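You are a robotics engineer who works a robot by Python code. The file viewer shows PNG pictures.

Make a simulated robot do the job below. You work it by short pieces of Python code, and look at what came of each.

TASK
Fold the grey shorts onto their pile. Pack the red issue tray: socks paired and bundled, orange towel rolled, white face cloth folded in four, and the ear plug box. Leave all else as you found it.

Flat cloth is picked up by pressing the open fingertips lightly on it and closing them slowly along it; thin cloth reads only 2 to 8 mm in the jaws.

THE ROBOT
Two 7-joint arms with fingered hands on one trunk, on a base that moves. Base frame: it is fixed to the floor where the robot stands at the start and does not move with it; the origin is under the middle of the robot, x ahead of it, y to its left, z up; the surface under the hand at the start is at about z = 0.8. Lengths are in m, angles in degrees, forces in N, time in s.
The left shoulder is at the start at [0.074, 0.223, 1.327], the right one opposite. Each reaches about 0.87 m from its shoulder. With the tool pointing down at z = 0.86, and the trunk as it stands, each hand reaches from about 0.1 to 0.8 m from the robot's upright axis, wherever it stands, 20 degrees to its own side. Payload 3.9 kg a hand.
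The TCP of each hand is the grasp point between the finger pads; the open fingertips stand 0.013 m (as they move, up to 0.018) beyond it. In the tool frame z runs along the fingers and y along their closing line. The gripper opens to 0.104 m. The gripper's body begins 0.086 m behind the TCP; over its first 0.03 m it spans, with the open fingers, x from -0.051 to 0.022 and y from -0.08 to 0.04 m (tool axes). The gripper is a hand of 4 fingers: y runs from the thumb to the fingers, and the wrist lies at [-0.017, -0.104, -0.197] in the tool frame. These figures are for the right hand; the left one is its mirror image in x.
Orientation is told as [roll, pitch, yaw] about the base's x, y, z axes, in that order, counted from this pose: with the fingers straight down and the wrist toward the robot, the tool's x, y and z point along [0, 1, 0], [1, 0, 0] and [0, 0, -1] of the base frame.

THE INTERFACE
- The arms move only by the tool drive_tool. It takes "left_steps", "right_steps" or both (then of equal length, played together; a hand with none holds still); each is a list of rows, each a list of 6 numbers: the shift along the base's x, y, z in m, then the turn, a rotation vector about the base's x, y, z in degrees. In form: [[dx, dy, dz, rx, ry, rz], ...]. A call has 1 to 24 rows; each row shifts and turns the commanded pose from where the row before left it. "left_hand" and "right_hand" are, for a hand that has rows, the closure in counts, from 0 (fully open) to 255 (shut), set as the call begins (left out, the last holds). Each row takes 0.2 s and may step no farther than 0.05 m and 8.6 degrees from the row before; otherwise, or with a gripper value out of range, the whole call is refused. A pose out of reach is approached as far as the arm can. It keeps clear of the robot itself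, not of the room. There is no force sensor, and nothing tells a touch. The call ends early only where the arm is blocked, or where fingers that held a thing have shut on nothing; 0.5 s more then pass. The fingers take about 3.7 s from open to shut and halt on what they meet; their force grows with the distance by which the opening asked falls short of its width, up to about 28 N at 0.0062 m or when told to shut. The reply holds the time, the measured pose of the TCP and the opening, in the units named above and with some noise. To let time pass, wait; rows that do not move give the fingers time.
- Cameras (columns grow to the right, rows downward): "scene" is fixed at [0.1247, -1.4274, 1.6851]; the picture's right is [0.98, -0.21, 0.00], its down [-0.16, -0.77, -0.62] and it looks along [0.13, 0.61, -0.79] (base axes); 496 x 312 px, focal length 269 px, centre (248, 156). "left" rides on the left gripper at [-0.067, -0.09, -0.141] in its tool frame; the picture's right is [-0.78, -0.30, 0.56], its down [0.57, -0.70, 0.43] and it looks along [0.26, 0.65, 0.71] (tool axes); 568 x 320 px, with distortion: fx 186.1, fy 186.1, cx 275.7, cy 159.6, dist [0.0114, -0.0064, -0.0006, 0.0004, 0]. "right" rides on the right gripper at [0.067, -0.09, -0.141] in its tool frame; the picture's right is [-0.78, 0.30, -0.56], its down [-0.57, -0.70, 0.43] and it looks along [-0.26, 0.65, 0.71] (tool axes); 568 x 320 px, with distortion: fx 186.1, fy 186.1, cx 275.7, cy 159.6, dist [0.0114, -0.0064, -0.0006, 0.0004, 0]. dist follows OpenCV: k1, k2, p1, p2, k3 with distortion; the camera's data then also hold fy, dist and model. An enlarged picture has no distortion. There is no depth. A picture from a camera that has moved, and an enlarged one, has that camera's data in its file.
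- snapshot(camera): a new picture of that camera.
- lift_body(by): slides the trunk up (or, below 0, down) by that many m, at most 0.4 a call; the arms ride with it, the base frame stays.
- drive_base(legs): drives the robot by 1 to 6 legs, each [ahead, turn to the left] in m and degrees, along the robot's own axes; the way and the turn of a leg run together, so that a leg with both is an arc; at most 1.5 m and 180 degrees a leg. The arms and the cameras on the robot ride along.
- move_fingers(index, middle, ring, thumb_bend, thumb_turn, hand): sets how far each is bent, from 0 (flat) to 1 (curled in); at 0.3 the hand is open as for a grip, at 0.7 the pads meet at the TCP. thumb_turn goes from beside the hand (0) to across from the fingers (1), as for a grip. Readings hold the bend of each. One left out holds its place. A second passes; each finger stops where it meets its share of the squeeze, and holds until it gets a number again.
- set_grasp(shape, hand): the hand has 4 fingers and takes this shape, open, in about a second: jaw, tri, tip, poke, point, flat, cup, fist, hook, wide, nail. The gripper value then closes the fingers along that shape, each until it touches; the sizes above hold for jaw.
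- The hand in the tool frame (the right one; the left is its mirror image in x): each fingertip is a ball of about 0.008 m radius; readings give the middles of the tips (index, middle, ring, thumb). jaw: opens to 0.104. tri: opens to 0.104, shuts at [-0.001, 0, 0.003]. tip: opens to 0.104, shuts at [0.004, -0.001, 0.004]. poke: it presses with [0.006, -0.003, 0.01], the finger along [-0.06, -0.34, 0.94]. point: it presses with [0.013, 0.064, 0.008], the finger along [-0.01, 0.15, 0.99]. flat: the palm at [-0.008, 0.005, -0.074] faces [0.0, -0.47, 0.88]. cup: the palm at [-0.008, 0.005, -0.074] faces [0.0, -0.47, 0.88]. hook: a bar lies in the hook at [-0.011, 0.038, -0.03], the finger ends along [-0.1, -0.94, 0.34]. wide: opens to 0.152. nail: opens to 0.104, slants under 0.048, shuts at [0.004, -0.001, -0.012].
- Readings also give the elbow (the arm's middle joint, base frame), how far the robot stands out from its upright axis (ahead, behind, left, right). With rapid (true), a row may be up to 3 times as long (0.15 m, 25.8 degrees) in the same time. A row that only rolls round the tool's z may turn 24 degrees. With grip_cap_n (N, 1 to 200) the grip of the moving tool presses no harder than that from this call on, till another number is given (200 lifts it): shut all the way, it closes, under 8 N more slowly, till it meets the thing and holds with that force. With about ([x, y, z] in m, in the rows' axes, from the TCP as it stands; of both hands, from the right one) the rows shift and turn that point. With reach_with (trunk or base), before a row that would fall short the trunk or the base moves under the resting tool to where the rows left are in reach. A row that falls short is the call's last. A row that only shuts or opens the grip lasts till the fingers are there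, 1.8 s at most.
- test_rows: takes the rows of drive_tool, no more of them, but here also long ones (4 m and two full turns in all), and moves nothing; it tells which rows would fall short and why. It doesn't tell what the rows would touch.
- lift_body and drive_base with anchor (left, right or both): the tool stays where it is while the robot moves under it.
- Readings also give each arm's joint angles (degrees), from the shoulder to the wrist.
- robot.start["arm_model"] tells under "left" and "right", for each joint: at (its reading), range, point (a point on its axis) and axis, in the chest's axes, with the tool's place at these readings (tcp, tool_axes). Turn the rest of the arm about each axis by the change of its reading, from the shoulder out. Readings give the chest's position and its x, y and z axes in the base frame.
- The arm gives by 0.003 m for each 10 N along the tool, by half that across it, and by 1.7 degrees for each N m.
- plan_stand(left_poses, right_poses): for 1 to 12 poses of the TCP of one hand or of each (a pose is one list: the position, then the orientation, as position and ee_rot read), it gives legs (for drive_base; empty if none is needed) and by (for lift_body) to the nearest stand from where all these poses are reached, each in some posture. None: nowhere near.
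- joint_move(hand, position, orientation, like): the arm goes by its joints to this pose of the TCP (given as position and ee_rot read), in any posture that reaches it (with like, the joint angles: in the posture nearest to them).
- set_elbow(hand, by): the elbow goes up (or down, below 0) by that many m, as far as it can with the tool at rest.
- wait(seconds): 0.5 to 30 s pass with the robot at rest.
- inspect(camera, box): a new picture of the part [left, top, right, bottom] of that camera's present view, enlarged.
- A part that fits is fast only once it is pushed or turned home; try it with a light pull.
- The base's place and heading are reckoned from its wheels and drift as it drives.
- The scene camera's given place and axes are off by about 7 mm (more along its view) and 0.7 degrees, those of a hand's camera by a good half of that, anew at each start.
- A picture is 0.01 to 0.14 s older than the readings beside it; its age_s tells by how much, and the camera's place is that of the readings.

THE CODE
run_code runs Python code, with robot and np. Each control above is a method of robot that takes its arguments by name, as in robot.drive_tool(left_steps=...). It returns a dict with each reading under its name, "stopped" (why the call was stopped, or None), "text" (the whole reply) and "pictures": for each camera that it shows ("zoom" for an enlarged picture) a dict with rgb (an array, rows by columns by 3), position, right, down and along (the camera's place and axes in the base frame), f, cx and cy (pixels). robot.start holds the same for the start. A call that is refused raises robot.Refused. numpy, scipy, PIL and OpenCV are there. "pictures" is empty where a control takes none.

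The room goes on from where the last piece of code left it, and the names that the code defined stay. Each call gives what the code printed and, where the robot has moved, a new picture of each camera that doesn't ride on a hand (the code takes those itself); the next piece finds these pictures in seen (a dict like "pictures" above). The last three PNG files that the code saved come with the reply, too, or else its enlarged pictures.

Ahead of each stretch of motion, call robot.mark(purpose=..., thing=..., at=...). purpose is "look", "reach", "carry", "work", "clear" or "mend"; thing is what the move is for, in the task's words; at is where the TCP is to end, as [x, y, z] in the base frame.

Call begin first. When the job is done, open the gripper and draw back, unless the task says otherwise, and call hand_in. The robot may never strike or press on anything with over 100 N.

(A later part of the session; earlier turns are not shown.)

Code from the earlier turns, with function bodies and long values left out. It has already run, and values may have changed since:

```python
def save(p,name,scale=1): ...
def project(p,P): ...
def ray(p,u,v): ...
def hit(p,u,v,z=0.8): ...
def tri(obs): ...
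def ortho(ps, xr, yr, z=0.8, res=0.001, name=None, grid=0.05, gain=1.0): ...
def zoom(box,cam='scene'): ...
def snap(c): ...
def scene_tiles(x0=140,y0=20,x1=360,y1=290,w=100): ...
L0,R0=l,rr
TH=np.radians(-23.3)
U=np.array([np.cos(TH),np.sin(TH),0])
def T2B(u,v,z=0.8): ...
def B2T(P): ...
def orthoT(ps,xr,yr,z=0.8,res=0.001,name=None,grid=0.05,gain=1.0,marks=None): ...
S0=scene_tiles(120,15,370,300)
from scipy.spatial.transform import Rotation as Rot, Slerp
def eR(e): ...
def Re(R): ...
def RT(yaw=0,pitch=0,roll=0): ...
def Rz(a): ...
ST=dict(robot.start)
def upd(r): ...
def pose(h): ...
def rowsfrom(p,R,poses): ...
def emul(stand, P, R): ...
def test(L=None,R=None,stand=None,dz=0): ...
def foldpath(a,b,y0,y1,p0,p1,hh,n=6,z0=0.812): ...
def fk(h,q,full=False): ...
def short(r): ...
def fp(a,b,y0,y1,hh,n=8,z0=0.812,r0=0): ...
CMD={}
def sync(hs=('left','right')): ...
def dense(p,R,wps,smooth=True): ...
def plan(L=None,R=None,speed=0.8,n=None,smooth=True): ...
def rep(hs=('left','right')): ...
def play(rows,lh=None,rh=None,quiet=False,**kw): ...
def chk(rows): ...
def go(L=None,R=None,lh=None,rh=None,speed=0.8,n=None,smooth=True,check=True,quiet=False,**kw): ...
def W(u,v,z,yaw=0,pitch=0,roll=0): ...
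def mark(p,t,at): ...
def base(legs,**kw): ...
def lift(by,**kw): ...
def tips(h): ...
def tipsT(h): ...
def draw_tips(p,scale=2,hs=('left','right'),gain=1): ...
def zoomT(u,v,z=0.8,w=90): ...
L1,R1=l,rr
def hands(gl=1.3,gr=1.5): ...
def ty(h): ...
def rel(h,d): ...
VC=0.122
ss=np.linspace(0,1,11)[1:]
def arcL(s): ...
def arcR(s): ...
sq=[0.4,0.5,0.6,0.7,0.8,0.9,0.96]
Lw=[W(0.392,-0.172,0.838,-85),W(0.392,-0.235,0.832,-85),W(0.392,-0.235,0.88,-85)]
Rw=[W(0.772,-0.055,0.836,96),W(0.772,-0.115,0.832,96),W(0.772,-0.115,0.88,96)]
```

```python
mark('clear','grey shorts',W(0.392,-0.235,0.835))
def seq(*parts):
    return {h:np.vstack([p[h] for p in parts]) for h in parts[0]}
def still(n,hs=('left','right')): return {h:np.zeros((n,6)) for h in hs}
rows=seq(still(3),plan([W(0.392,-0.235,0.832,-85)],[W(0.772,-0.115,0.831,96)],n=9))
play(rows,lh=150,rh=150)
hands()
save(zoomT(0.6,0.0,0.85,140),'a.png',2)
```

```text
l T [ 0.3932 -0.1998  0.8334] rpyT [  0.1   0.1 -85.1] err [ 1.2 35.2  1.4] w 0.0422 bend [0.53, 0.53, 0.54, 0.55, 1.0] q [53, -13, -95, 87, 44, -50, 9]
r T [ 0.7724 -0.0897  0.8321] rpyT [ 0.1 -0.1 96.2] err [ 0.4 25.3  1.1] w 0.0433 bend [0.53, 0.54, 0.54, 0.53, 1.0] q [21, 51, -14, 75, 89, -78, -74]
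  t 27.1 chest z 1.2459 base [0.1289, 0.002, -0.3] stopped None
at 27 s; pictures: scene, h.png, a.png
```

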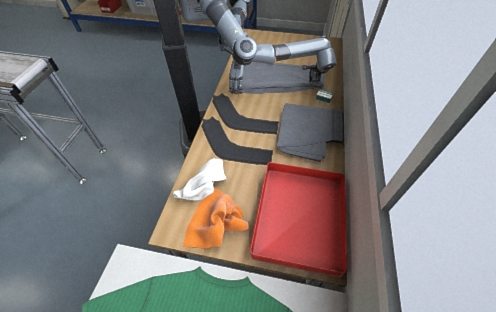

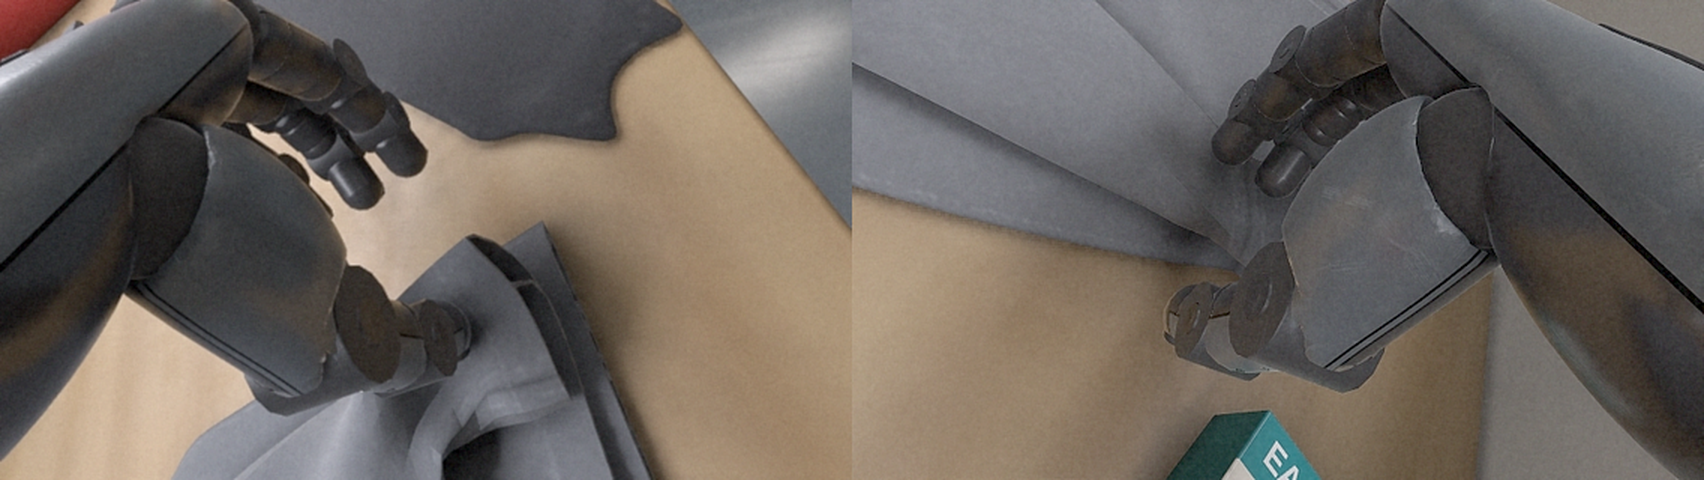

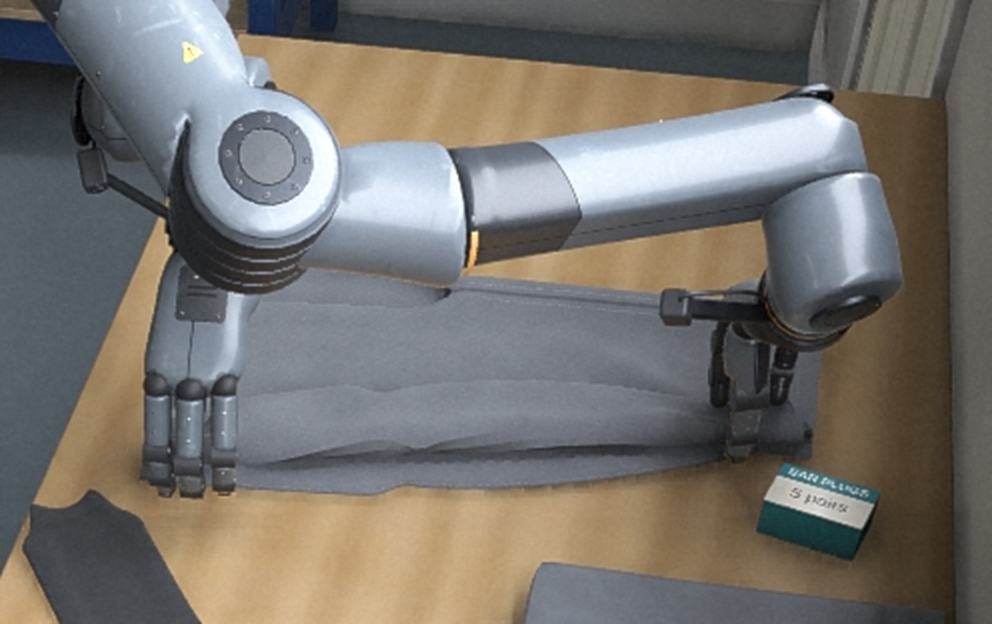

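```python
print(ST['text']); print(ST.keys())
orthoT(zoomT(0.6,0.0,0.82,140),(0.3,0.95),(-0.35,0.25),z=0.82,res=0.0008,name='a.png',gain=1.0)
```

```text
clock: 27.1
left_position: [0.2821, -0.339, 0.8334]
left_ee_rot: [0.1, 0.1, -108.4]
left_gripper_width: 0.0422
left_shape: jaw
left_bend: [0.53, 0.53, 0.54, 0.55, 1.0]
left_fingertips: [[-0.0083, 0.0308, 0.0051], [0.0111, 0.0279, 0.0044], [0.0322, 0.0304, 0.0], [0.0001, -0.0301, 0.0032]]
left_joint angles: [52.6, -13.2, -95.1, 87.1, 44.2, -49.8, 8.7]
left_elbow: [0.3975, 0.098, 1.065]
left hand out of reach, approached as far as the arm can: row 8 (row 8: the arm would meet the robot's body; short by 0.006 m and 0.0 degrees)
right_position: [0.6739, -0.3879, 0.8321]
right_ee_rot: [0.1, -0.1, 72.9]
right_gripper_width: 0.0433
right_shape: jaw
right_bend: [0.53, 0.54, 0.54, 0.53, 1.0]
right_fingertips: [[0.009, 0.0301, 0.0044], [-0.0111, 0.0293, 0.0044], [-0.0319, 0.0289, -0.0003], [0.0006, -0.0312, 0.0024]]
right_joint angles: [20.7, 51.2, -14.4, 75.2, 89.1, -77.6, -73.9]
right_elbow: [0.315, -0.4371, 1.085]
left joints allow a turn about the tool's z of: [0.0, 0.0]
right joints allow a turn about the tool's z of: [100.0, -110.0]
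trunk travel left (down, up): [-0.699, 0.241]
robot x, y, heading: [0.1289, 0.002, -0.3]
stands out: [0.61, 0.24, 0.3, 0.54]
chest position: [0.1264, -0.0009, 1.2459]
chest axes: [[1.0, -0.0032, -0.0001], [0.0032, 1.0, 0.0002], [0.0001, -0.0002, 1.0]]
dict_keys(['stopped', 'text', 'clock', 'left_position', 'left_ee_rot', 'left_gripper_width', 'left_shape', 'left_bend', 'left_fingertips', 'left_joint angles', 'left_elbow', 'right_position', 'right_ee_rot', 'right_gripper_width', 'right_shape', 'right_bend', 'right_fingertips', 'right_joint angles', 'right_elbow', 'trunk travel left (down, up)', 'robot x, y, heading', 'stands out', 'chest position', 'chest axes', 'pictures', 'arm_model', "left joints allow a turn about the tool's z of", "right joints allow a turn about the tool's z of", 'left hand out of reach, approached as far as the arm can'])
at 27 s; pictures: a.png
```

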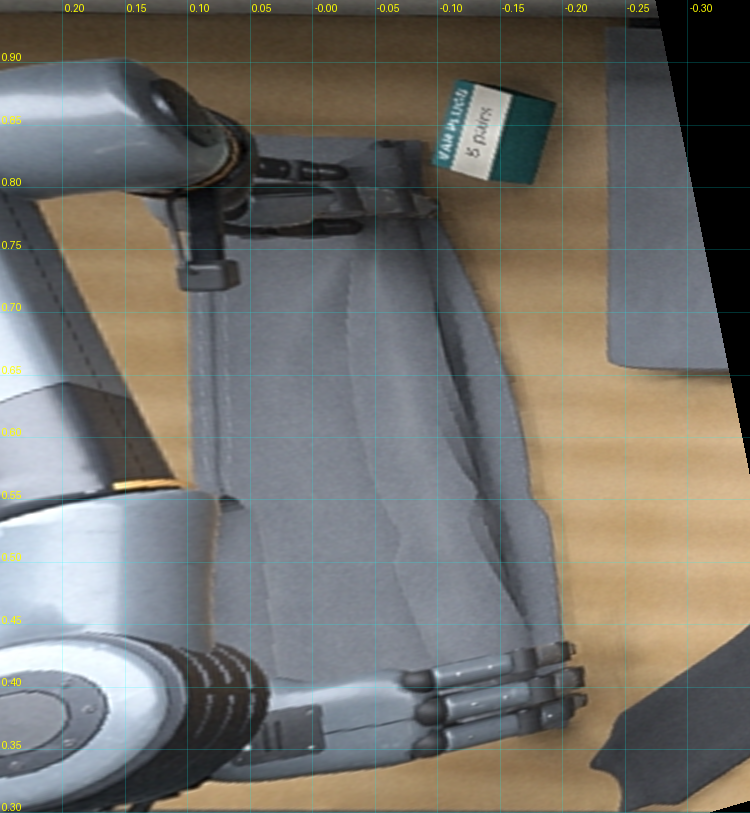

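```python
def upd(r):
    for k in [k for k in ST if 'reach' in k or 'short' in k]: del ST[k]
    for k,v in r.items():
        if k!='pictures': ST[k]=v
    return r
def play(rows,lh=None,rh=None,quiet=False,**kw):
    N=len(next(iter(rows.values())))
    k=int(np.ceil(N/24)); idx=np.array_split(np.arange(N),k)
    for j,ii in enumerate(idx):
        a={h+'_steps':np.asarray(r)[ii].tolist() for h,r in rows.items()}
        if j==0:
            if lh is not None:a['left_hand']=int(lh)
            if rh is not None:a['right_hand']=int(rh)
        r=upd(robot.drive_tool(**a,**kw))
        for h,rw in rows.items():
            p,R=CMD[h]
            for w in np.asarray(rw)[ii]:
                p=p+w[:3];R=Rot.from_rotvec(w[3:],degrees=True).as_matrix()@R
            CMD[h]=(p,R)
        odd={k:v for k,v in r.items() if 'reach' in k or 'short' in k or 'block' in k}
        far=max(np.linalg.norm(pose(h)[0]-CMD[h][0]) for h in rows)
        if r['stopped'] or odd or far>0.015:
            print('!!',r['stopped'],odd,far); rep(list(rows)); sync(list(rows)); raise RuntimeError('stopped')
    if not quiet: rep(list(rows))
    return r
sync()
mark('reach','grey shorts',W(0.56,-0.065,0.87))
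go([W(0.40,-0.18,0.875,-85),W(0.44,0.0,0.92,-65),W(0.5,0.2,0.95,-30)],[W(0.772,-0.085,0.875,92),W(0.69,-0.075,0.89,55),W(0.56,-0.065,0.87,11)],lh=0,rh=0)
def top(u0=0.3,u1=0.95,v0=-0.35,v1=0.25,z=0.815,res=0.0008,name='a.png',gain=1.0,marks=None,w=100,grid=0.05):
    sc=robot.start['pictures']['scene']
    c=np.array([project(sc,T2B(u,v,z)) for u in(u0,u1) for v in(v0,v1)])
    lo=np.maximum(c.min(0)-4,0);hi=np.minimum(c.max(0)+4,[496,312])
    h=w*312/496;ps=[]
    nx=max(1,int(np.ceil((hi[0]-lo[0]-w)/(w-5)))+1);ny=max(1,int(np.ceil((hi[1]-lo[1]-h)/(h-5)))+1)
    for y in np.linspace(lo[1],max(lo[1],hi[1]-h),ny):
        for x in np.linspace(lo[0],max(lo[0],hi[0]-w),nx):
            x=min(int(x),496-w);y=min(int(y),int(312-h)-1)
            ps.append(zoom([x,y,x+w,y+int(h)]))
    orthoT(ps,(u0,u1),(v0,v1),z=z,res=res,name=name,gain=gain,marks=marks,grid=grid)
    return ps
top(marks=list(tipsT('right')))
save(snap('right'),'r.png',2)
```

```text
l T [0.499  0.2007 0.9504] rpyT [  0.1   0.1 -30. ] err [-1.   0.7  0.4] w 0.0945 bend [0.31, 0.3, 0.3, 0.35, 0.98] q [46, 56, -71, 136, 36, -60, 42]
r T [ 0.5594 -0.0643  0.8709] rpyT [-0.3  0.2 11. ] err [-0.6  0.7  0.9] w 0.1031 bend [0.31, 0.3, 0.3, 0.34, 0.98] q [-34, 32, -17, 141, -5, -68, 41]
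  t 30.7 chest z 1.2459 base [0.1289, 0.002, -0.3] stopped None
at 32 s; pictures: scene, a.png, r.png
```

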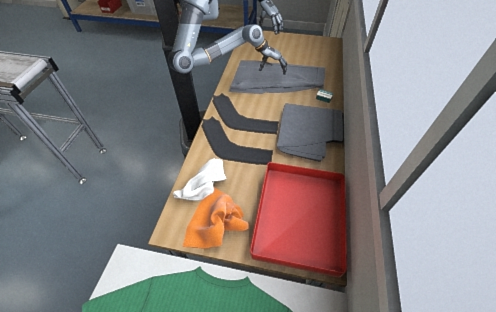

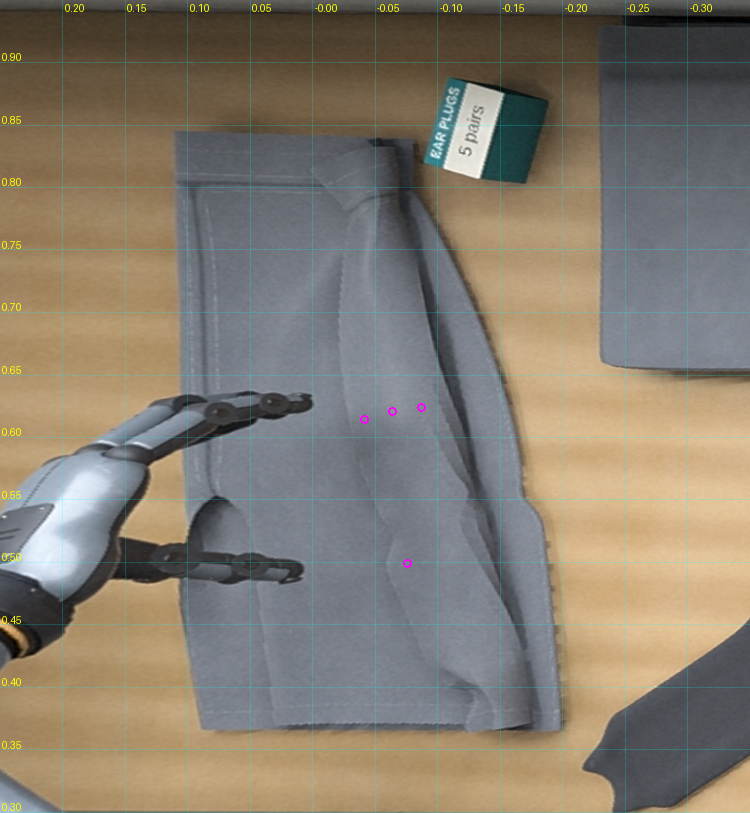

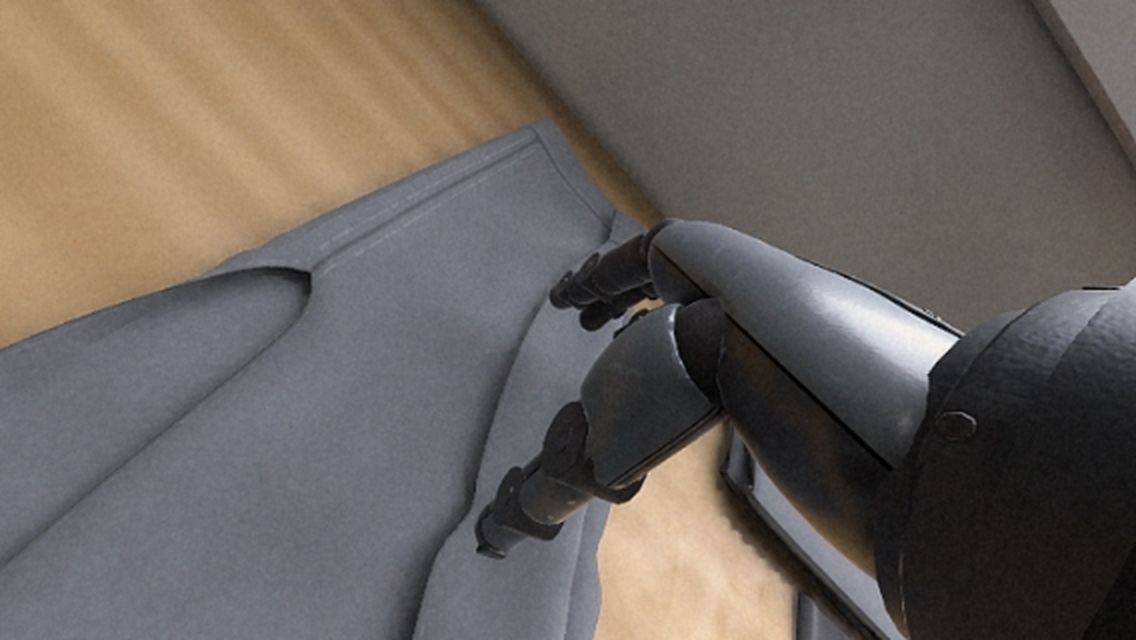

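```python
mark('work','grey shorts',W(0.555,-0.2,0.824))
go(None,[W(0.56,-0.065,0.835,11),W(0.56,-0.075,0.824,10),W(0.558,-0.13,0.824,8)],speed=0.3)
top(marks=list(tipsT('right')))
save(snap('right'),'r.png',2)
```

```text
r T [ 0.5571 -0.1298  0.8243] rpyT [-0.1  0.3  7.8] err [-0.9  0.2  0.3] w 0.1031 bend [0.31, 0.3, 0.3, 0.34, 0.98] q [-43, 33, -9, 134, -2, -54, 40]
  t 34.6 chest z 1.2461 base [0.1289, 0.002, -0.3] stopped None
at 36 s; pictures: scene, a.png, r.png
```

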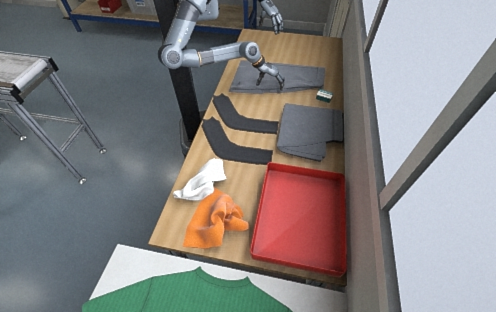

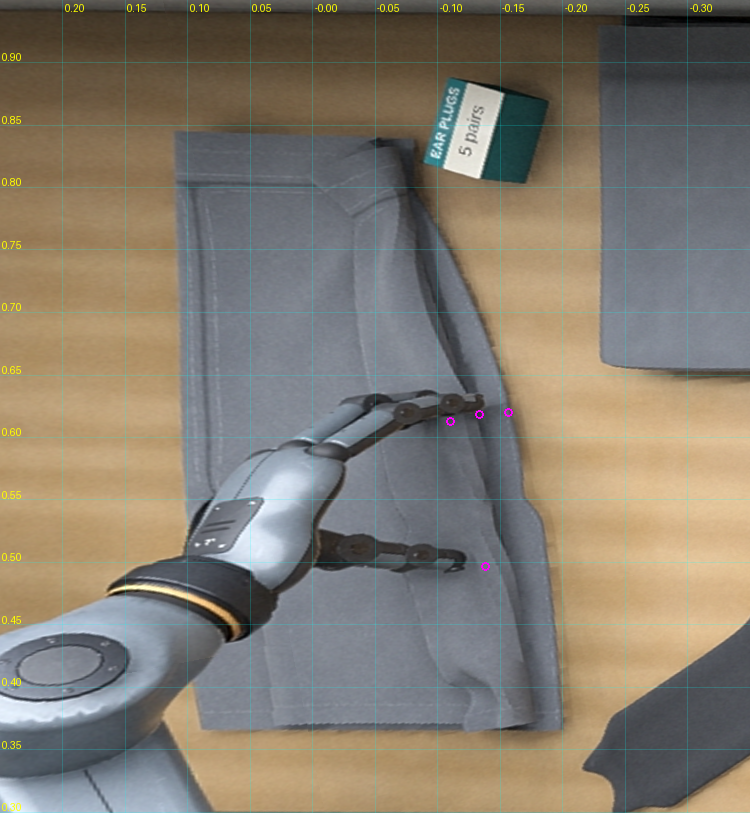

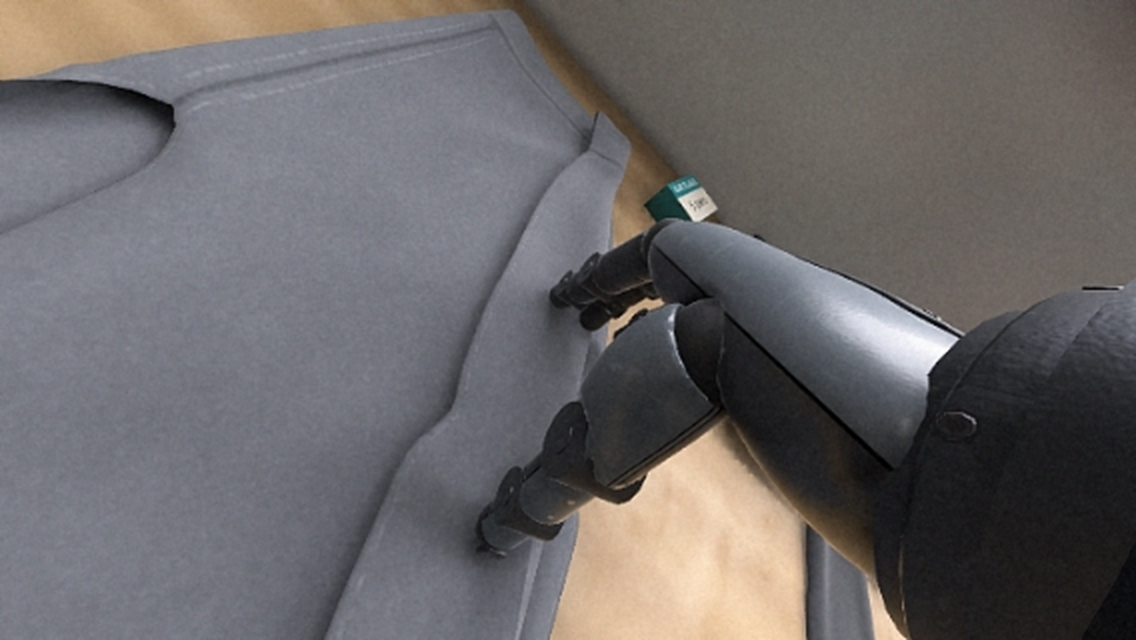

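```python
mark('mend','grey shorts',W(0.555,-0.22,0.819))
go(None,[W(0.56,-0.11,0.848,10),W(0.565,-0.03,0.845,16),W(0.565,-0.025,0.8195,16)],speed=0.45,quiet=True)
go(None,[W(0.563,-0.12,0.8195,13)],speed=0.3)
top(marks=list(tipsT('right')))
save(snap('right'),'r.png',2)
```

```text
r T [ 0.5632 -0.1201  0.8197] rpyT [-0.1  0.  13. ] err [ 0.2 -0.1  0.2] w 0.1031 bend [0.31, 0.3, 0.3, 0.34, 0.98] q [-41, 37, -10, 133, 1, -52, 39]
  t 40.0 chest z 1.2468 base [0.1289, 0.002, -0.3] stopped None
at 42 s; pictures: scene, a.png, r.png
```

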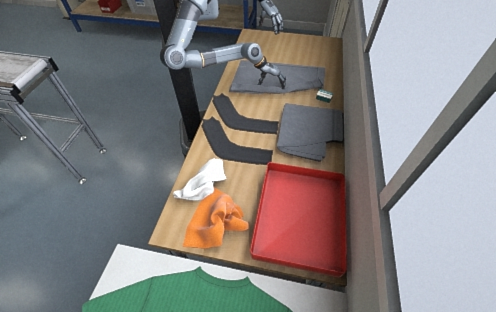

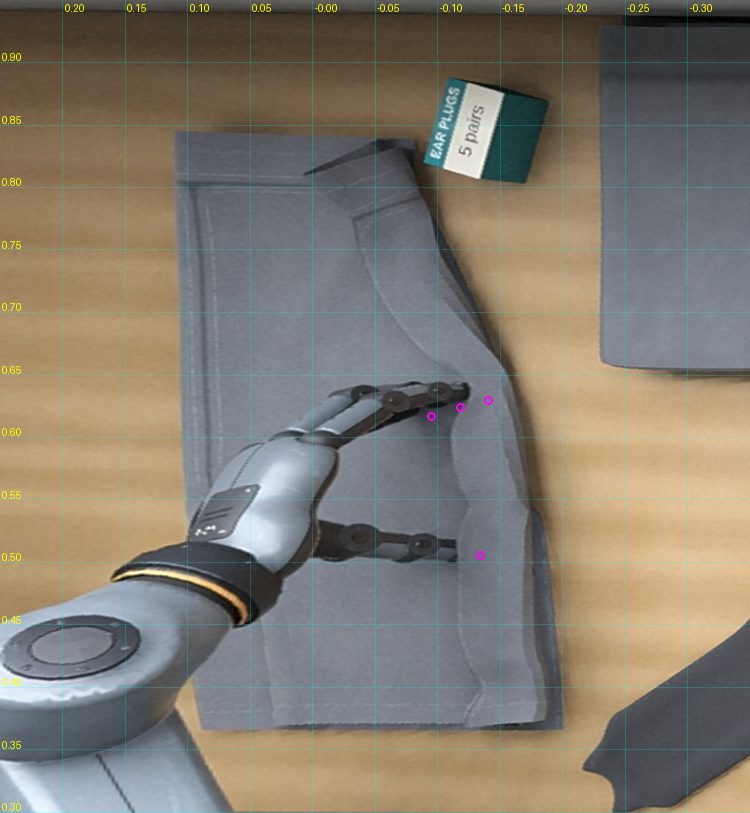

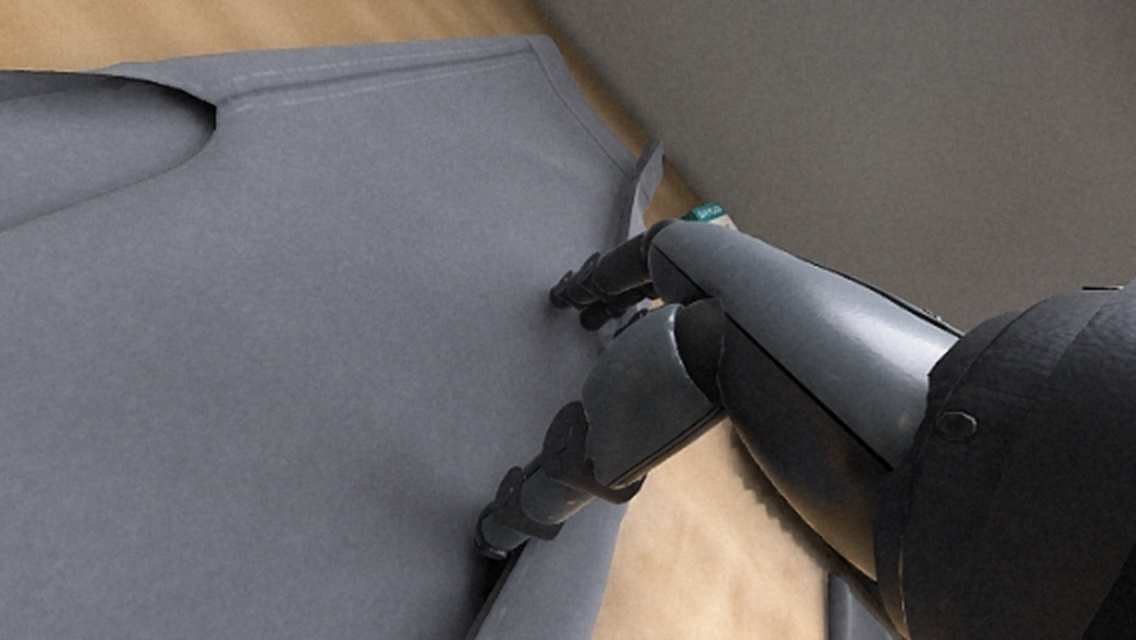

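```python
go(None,[W(0.558,-0.18,0.8195,10),W(0.553,-0.24,0.8215,6),W(0.553,-0.25,0.88,5)],speed=0.35)
top(marks=list(tipsT('right')))
save(snap('right'),'r.png',2)
```

```text
r T [ 0.5528 -0.2499  0.8795] rpyT [-0.2  0.   4.8] err [-0.2  0.1 -0.5] w 0.1031 bend [0.31, 0.3, 0.3, 0.34, 0.98] q [-62, 44, 15, 139, 21, -44, 38]
  t 46.3 chest z 1.2471 base [0.1289, 0.002, -0.3] stopped None
at 48 s; pictures: scene, a.png, r.png
```

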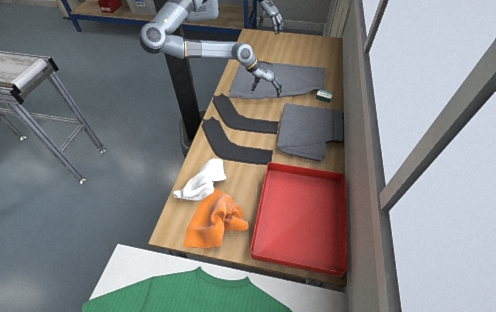

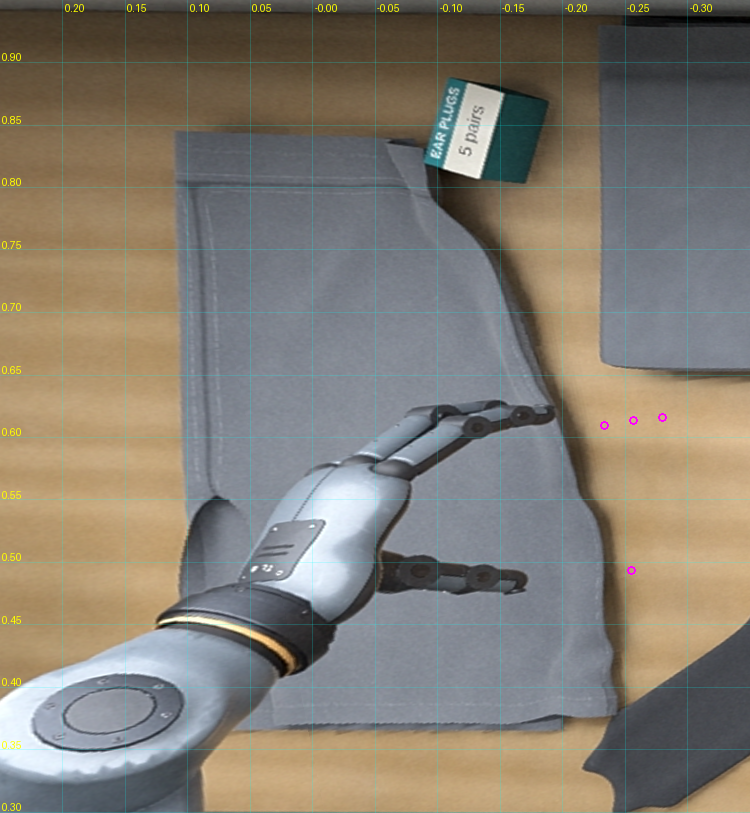

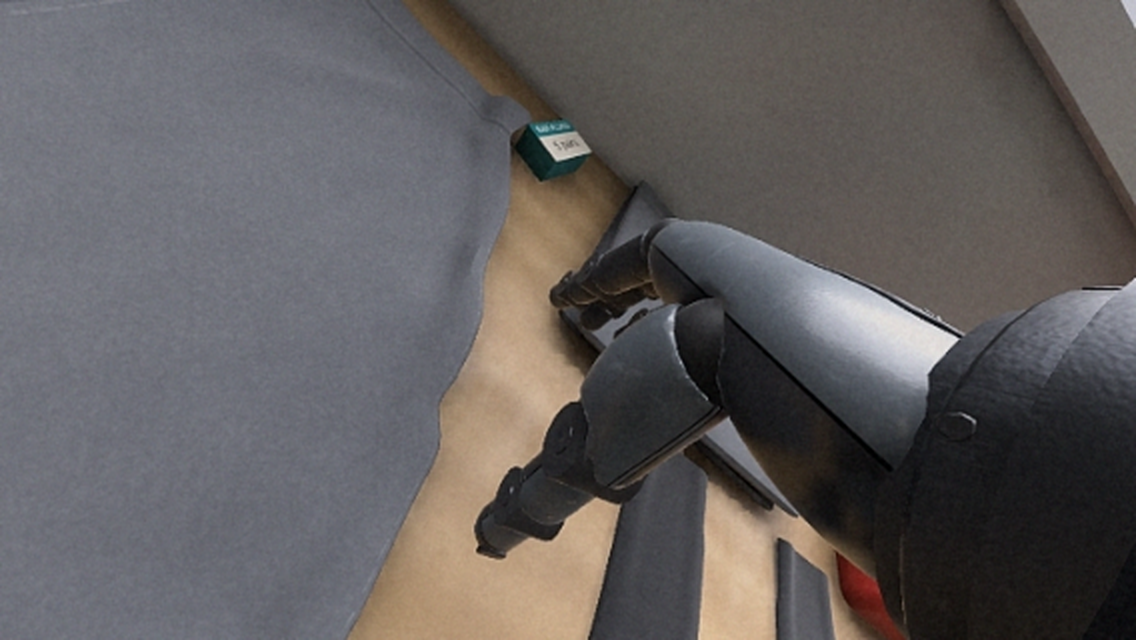

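```python
sc=robot.start['pictures']['scene']
for px in[(105,150),(83,181),(23,138)]: print('conv leg',B2T(hit(sc,*px,0)).round(2))
for px in[(57,65),(50,57)]: print('conv top',B2T(hit(sc,*px,0.8)).round(2))
# column corners from L1 at assumed heights
for z in(0.2,0.3):
    print(z,[ (hit(L1,u/2,v/2,z)-[0.1289,0.002,0]).round(3) for u,v in[(783,215),(895,262),(950,213),(1003,235),(820,395)]])
Lp=[W(0.61,0.06,0.9,-15),W(0.61,0.06,0.817,-15),W(0.61,0.06,1.1,-15,-20),W(0.88,-0.275,1.1,-15,-35),W(0.67,-0.275,0.87,-15,-35)]
Rp=[W(0.61,-0.125,0.9,15),W(0.61,-0.125,0.817,15),W(0.61,-0.125,1.1,15,-20),W(0.88,-0.46,1.1,15,-35),W(0.67,-0.46,0.87,15,-35)]
for st in[(0.16,-0.27,0),(0.16,-0.27,10),(0.16,-0.22,0)]:
    print(st,short(test(Lp,Rp,stand=st)))
save(zoom([300,60,420,200]),'a.png',2)
```

```text
conv leg [-0.73 -0.12  0.  ]
conv leg [-0.74 -0.43  0.  ]
conv leg [-1.48 -0.14  0.  ]
conv top [-0.66 -0.14  0.8 ]
conv top [-0.75 -0.07  0.8 ]
0.2 [array([-0.088, -0.132,  0.2  ]), array([-0.083,  0.101,  0.2  ]), array([-0.205,  0.104,  0.2  ]), array([-0.195,  0.185,  0.2  ]), array([0.193, 0.177, 0.2  ])]
0.3 [array([-0.032, -0.073,  0.3  ]), array([-0.028,  0.13 ,  0.3  ]), array([-0.135,  0.133,  0.3  ]), array([-0.126,  0.204,  0.3  ]), array([0.213, 0.197, 0.3  ])]
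(0.16, -0.27, 0) r:1, 2, 3, 4, 5 joint 1, 2, 4 at its end (1 is at the shoulder) 0.366 20.0
(0.16, -0.27, 10) r:1, 2, 3, 4, 5 joint 1, 2, 4 at its end (1 is at the shoulder) 0.293 13.0
(0.16, -0.22, 0) r:1, 2, 3, 4, 5 joint 1, 2, 4 at its end (1 is at the shoulder) 0.309 18.0
at 50 s; pictures: scene, a.png
```

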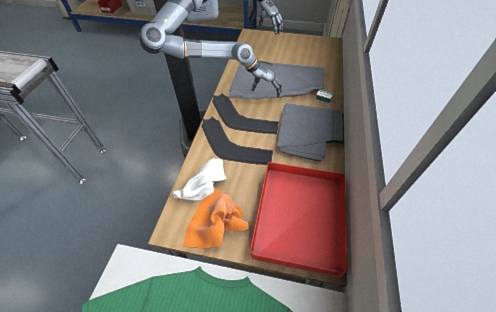

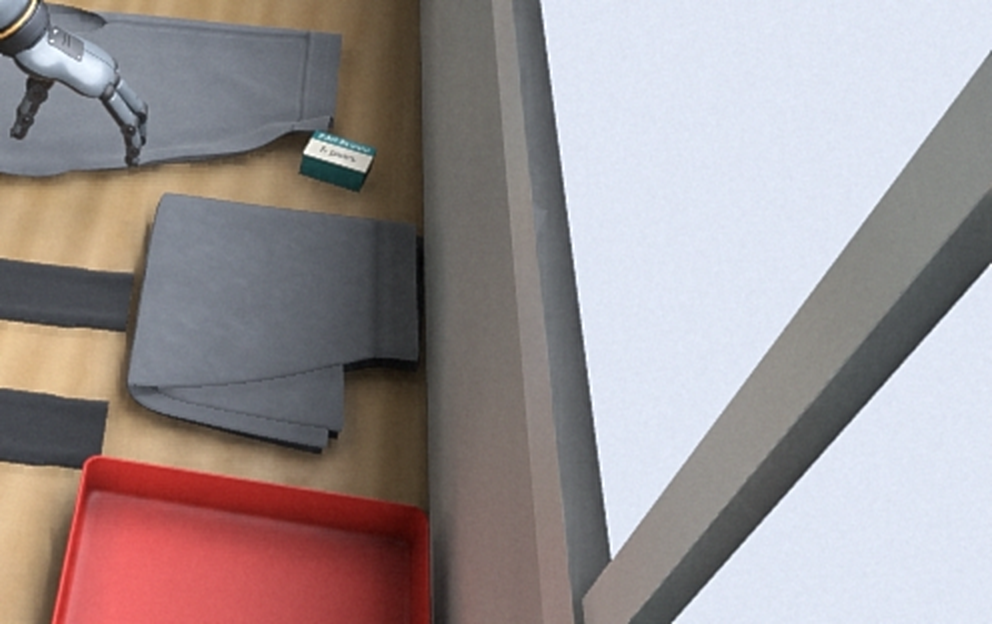

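```python
def hitU(p,px,py,u):
    d=ray(p,px,py); t=(u-p['position']@U)/(d@U); return B2T(p['position']+t*d)
print(hitU(sc,362,105,0.945),hitU(R0,820/2,130/2,0.945),tri([(sc,362,105),(R0,820/2,130/2)]))
def RB(a,l,z,yaw=0,pitch=0,roll=0):
    bx,by,bh=ST['robot x, y, heading']
    return (Rz(bh)@np.array([a,l,0])+np.array([bx,by,z]),eR([roll,pitch,yaw+bh]))
for st in[(0.16,-0.27,0),(0.16,-0.27,10)]:
    Le=[emul(st,*q) for q in Lp];Re_=[RB(0.45,-0.35,0.95,0)]+[emul(st,*q) for q in Rp]
    print(st,short(test([Le[0]]+Le,Re_)))
```

```text
[ 0.945      -0.42653823  1.01840021] [ 0.945      -0.20266426  1.11624315] (array([ 0.79569592, -0.63488321,  1.02849749]), [0.10683457918250067, 0.10683457918250076])
(0.16, -0.27, 0) 
(0.16, -0.27, 10)
at 52 s; pictures: scene
```

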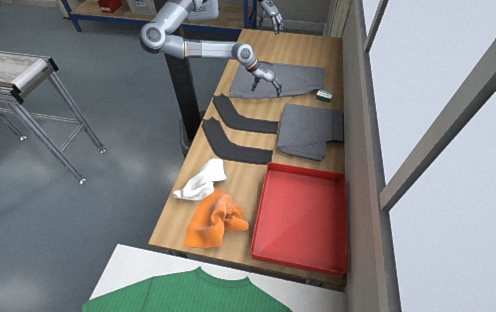

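```python
mark('reach','grey shorts',W(0.61,-0.125,0.87))
go(None,[RB(0.40,-0.38,0.94,-5),RB(0.46,-0.25,0.96,5)])
def stand():
    bx,by,bh=ST['robot x, y, heading']; t=B2T([bx,by,0]); return t[0],t[1],bh-np.degrees(TH)
def wrap(a): return (a+180)%360-180
def legs_to(u,v,h,back=False):
    u0,v0,h0=stand(); d=np.hypot(u-u0,v-v0); a=np.degrees(np.arctan2(v-v0,u-u0))
    if back: a+=180; d=-d
    return [[0,float(wrap(a-h0))],[float(d),0],[0,float(wrap(h-a))]]
lg=legs_to(0.16,-0.27,5); print(stand(),lg)
base(lg); print(stand())
```

```text
r T [0.638  0.002  0.9599] rpyT [ 0.   0.3 27.5] err [-0.7 -0.4 -0.1] w 0.1031 bend [0.31, 0.3, 0.3, 0.34, 0.98] q [-3, 69, -20, 140, 31, -68, 52]
  t 54.7 chest z 1.2463 base [0.1289, 0.002, -0.3] stopped None
(np.float64(0.11759664754999799), np.float64(0.052822708043052356), np.float64(23.0)) [[0, -105.51693432201783], [0.32559567737801576, 0], [0, 87.51693432201785]]
l T [ 0.5676 -0.2668  0.9497] rpyT [ -0.    0.1 -48.8] err [0. 0. 0.] w 0.0945 bend [0.31, 0.3, 0.3, 0.35, 0.98] q [46, 56, -71, 136, 36, -59, 42]
r T [ 0.6352 -0.4987  0.9601] rpyT [0.1 0.2 9.2] err [0. 0. 0.] w 0.1031 bend [0.31, 0.3, 0.3, 0.34, 0.98] q [-4, 69, -20, 140, 31, -68, 51]
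  t 65.3 chest z 1.2459 base [0.0329, -0.3283, -19.1] stopped None
(np.float64(0.16007447443760894), np.float64(-0.28851249996061396), np.float64(4.199999999999999))
at 65 s; pictures: scene
```

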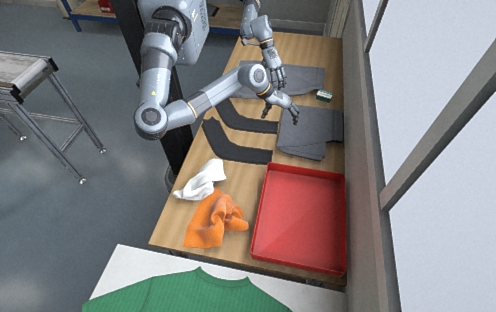

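```python
L2=snap('left');R2=snap('right')
draw_tips(L2,gain=1.3).save('l.png');draw_tips(R2,gain=1.3).save('r.png')
Z2=zoomT(0.62,-0.38,0.93,80); draw_tips(Z2).save('a.png')
T2=(tips('left'),tips('right'))
```

```text
at 69 s; pictures: l.png, r.png, a.png
```

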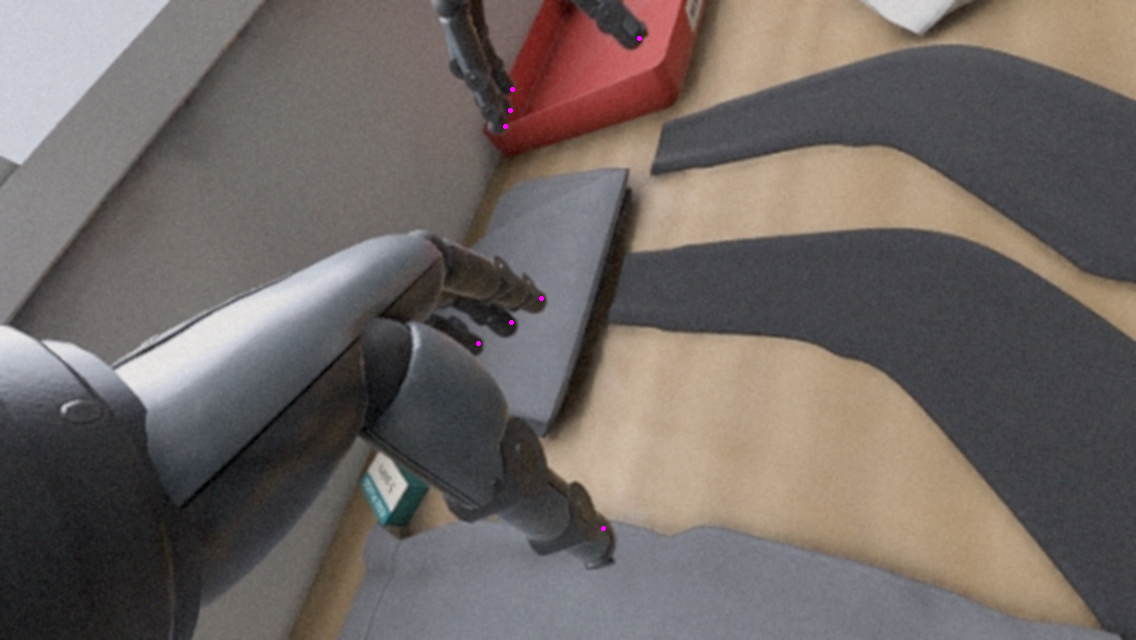

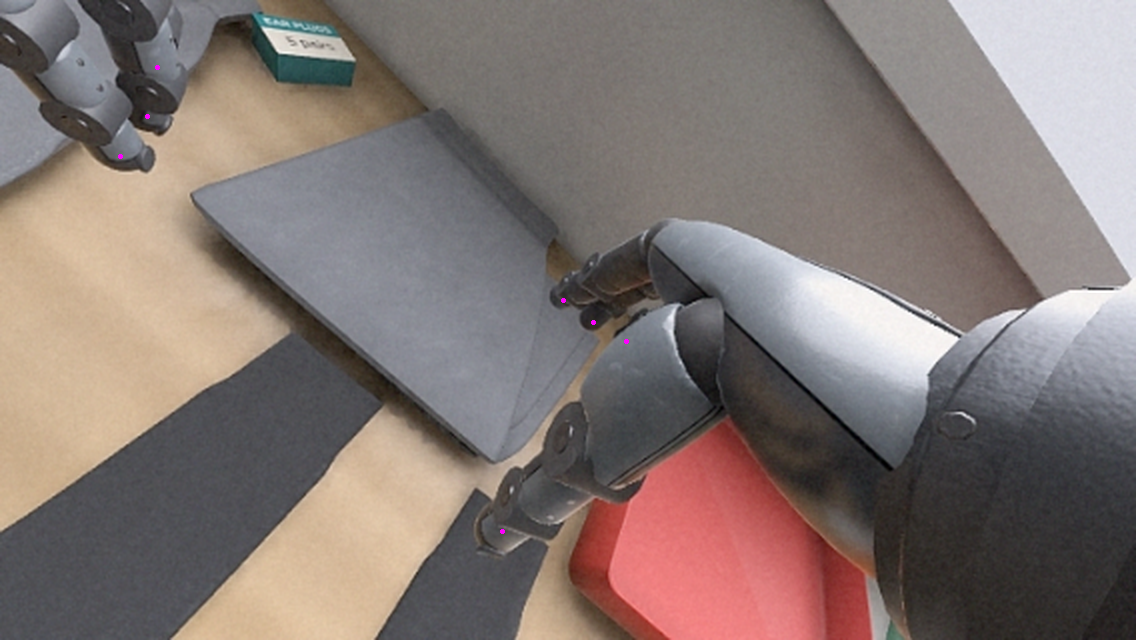

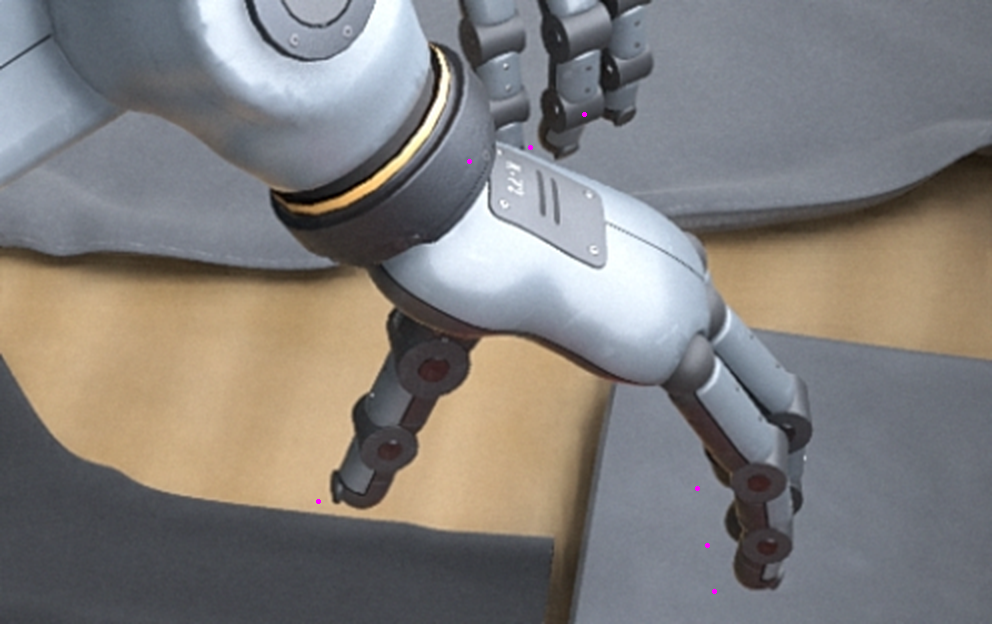

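```python
def t2(p,u,v): return (p,u/2-.25,v/2-.25)
F={}
for nm,a,b in[('s1L',(293,333),(610,323)),('s1R',(384,402),(623,254)),('s2L',(476,489),(651,175)),('pileNL',(191,193),(547,433)),('pileNR',(497,463),(630,169))]:
    X,e=tri([t2(R2,*a),t2(L2,*b)]);F[nm]=X;print(nm,B2T(X).round(4),np.round(e,4))
# ledge lower edge and upper edge as lines along v
def lineV(obs):
    A=[];b=[]
    for p,u,v in obs:
        d=B2T(ray(p,u,v));o=B2T(p['position']);n=np.array([-d[2],d[0]]);n/=np.linalg.norm(n);A.append(n);b.append(n@o[[0,2]])
    return np.linalg.lstsq(np.array(A),np.array(b),rcond=None)[0]
print('lower',lineV([t2(R2,935,150),t2(L2,150,150),t2(R0,820,135)]), lineV([t2(R2,935,150),(sc,362,105)]))
print('upper',lineV([t2(R2,1045,150),t2(L2,100,78)]))
orthoT(R2,(0.3,0.98),(-0.9,0.0),z=0.803,res=0.001,name='r.png')
orthoT(L2,(0.3,0.98),(-0.9,0.0),z=0.803,res=0.001,name='l.png')
orthoT(S0,(0.3,0.98),(-0.9,0.0),z=0.803,res=0.001,name='a.png')
```

```text
s1L [ 0.6321 -0.3644  0.8116] [0.0005 0.0005]
s1R [ 0.6366 -0.4416  0.8104] [0.0023 0.0023]
s2L [ 0.6272 -0.5365  0.8139] [0.0011 0.0011]
pileNL [ 0.6575 -0.2541  0.8235] [0.001 0.001]
pileNR [ 0.6455 -0.5356  0.8292] [0.0002 0.0002]
lower [0.93327517 1.11435243] [0.90740272 1.11268042]
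upper [0.43640995 1.08846249]
at 69 s; pictures: r.png, l.png, a.png
```

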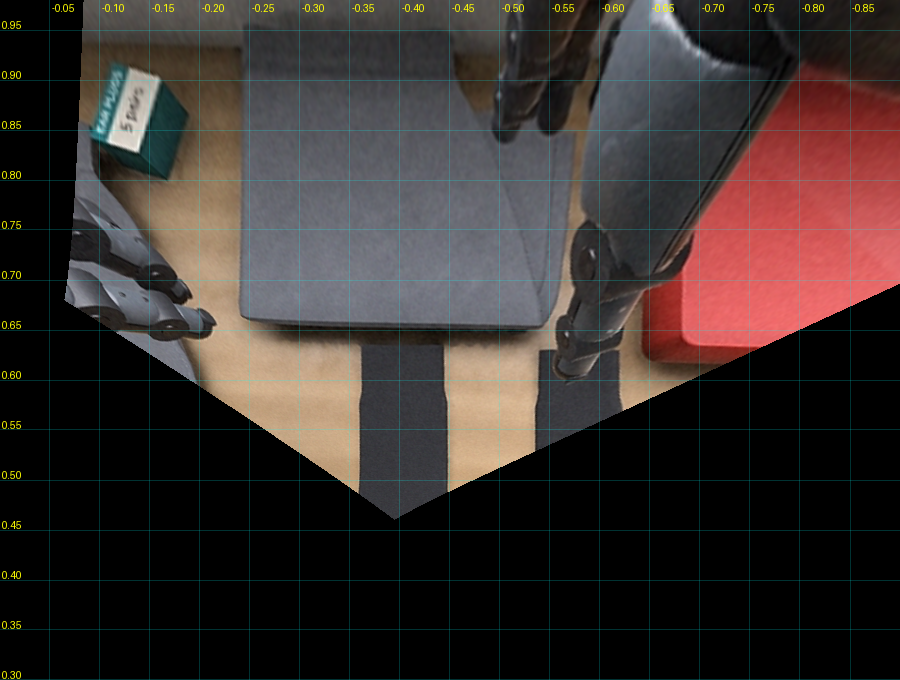

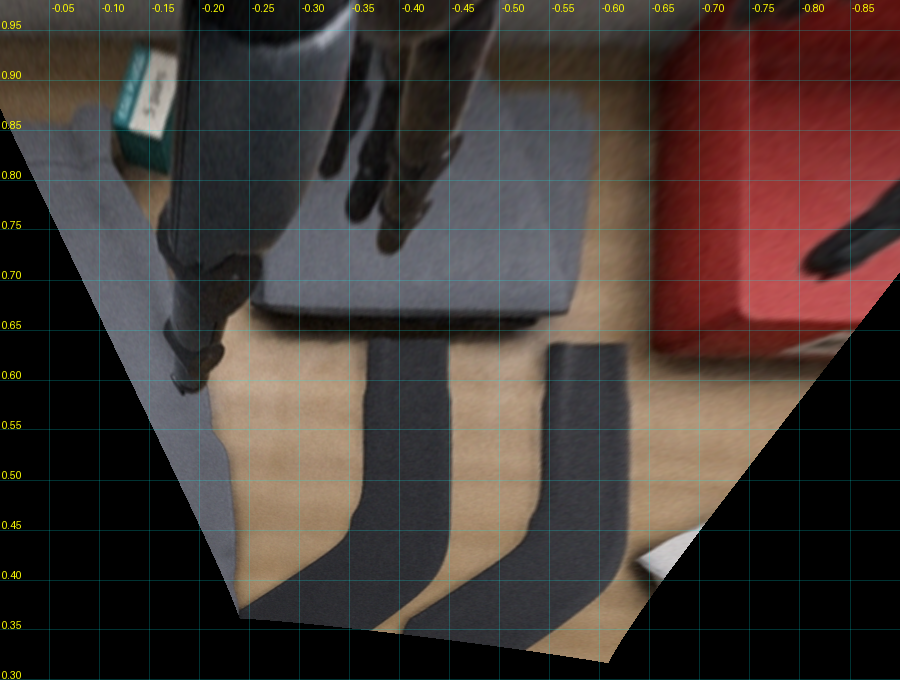

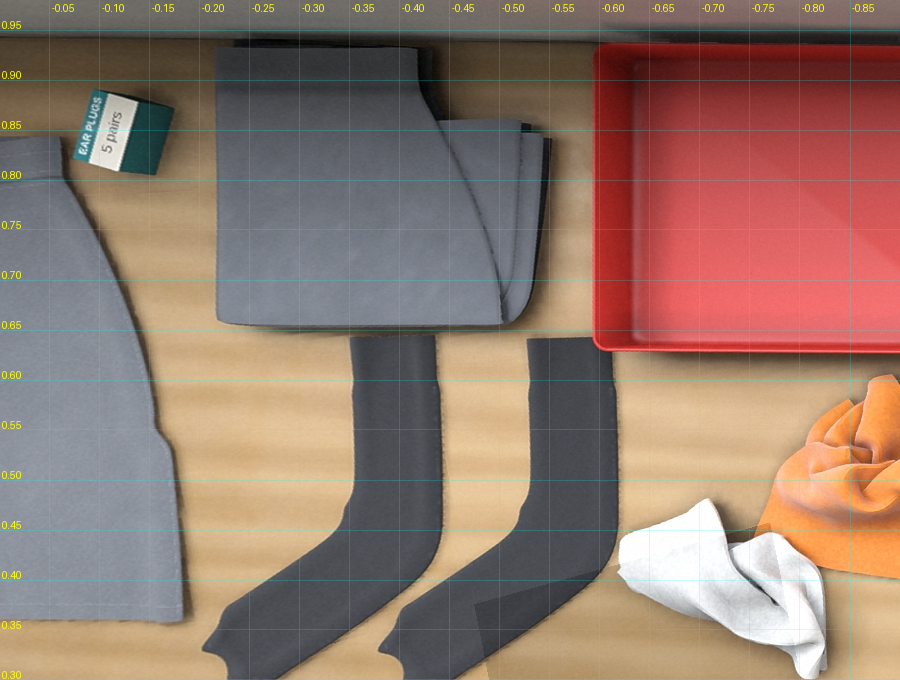

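```python
from scipy.optimize import least_squares
SC0={k:np.array(sc[k],float) for k in('position','right','down','along')}
def z2s(p,u,v):  # pixel of an enlarged picture (2x display) -> original scene pixel
    u=u/2-.25;v=v/2-.25
    return np.array([(u-p['cx'])/p['f']*sc['f']+sc['cx'],(v-p['cy'])/p['f']*sc['f']+sc['cy']])
obs=[(T2[1][3],z2s(Z2,366,487)),(T2[1][2],z2s(Z2,756,568)),(T2[0][1],z2s(Z2,561,133)),
     (T2B(0.636,-0.363,0.806),project(sc,T2B(0.643,-0.351,0.803))),(T2B(0.637,-0.445,0.806),project(sc,T2B(0.644,-0.435,0.803))),
     (T2B(0.631,-0.539,0.806),project(sc,T2B(0.641,-0.528,0.803))),(T2B(0.80,-0.167,0.80),project(sc,T2B(0.805,-0.155,0.803)))]
def camfix(p,x):
    q=dict(p);M=Rot.from_rotvec(x[3:6]).as_matrix()
    q['position']=SC0['position']+x[:3]
    for k in('right','down','along'): q[k]=M@SC0[k]
    return q
def res(x): return np.r_[np.concatenate([(project(camfix(sc,x),P)-px)/0.4 for P,px in obs]),x[:3]/0.012,x[3:]/0.012]
s=least_squares(res,np.zeros(6));XS=s.x;print(XS.round(4),(s.fun[:-6]*0.4).round(2))
def zoom(box,cam='scene'):
    p=robot.inspect(camera=cam,box=list(box))['pictures']['zoom']
    return camfix(p,XS) if cam=='scene' else p
go([W(0.58,-0.08,0.95,-30),W(0.603,0.06,0.87,-15)],[W(0.63,-0.3,0.96,12),W(0.603,-0.125,0.87,15)])
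top(z=0.808,marks=list(tipsT('left'))+list(tipsT('right')))
L3=snap('left');R3=snap('right')
orthoT(L3,(0.35,0.9),(-0.35,0.2),z=0.808,name='l.png',marks=list(tipsT('left'))+list(tipsT('right')),gain=1.3)
orthoT(R3,(0.35,0.9),(-0.35,0.2),z=0.808,name='r.png',marks=list(tipsT('left'))+list(tipsT('right')),gain=1.3)
```

```text
[-0.0236  0.0035 -0.0001 -0.0038 -0.003  -0.0119] [-0.76 -0.1  -0.13  0.43 -0.32 -0.15  0.33 -0.15  0.61 -0.35  0.14 -0.13
  0.19  0.46]
l T [0.6029 0.0615 0.8695] rpyT [  0.2   0.2 -15.3] err [-0.1  1.5 -0.5] w 0.0945 bend [0.31, 0.3, 0.3, 0.35, 0.98] q [16, 93, -58, 124, 29, -24, 55]
r T [ 0.6041 -0.1248  0.8704] rpyT [ 0.   0.3 14.7] err [1.1 0.2 0.4] w 0.1031 bend [0.31, 0.3, 0.3, 0.34, 0.98] q [37, 13, -72, 101, 3, -85, 74]
  t 74.1 chest z 1.246 base [0.0329, -0.3283, -19.2] stopped None
at 76 s; pictures: scene, a.png, l.png, r.png
```

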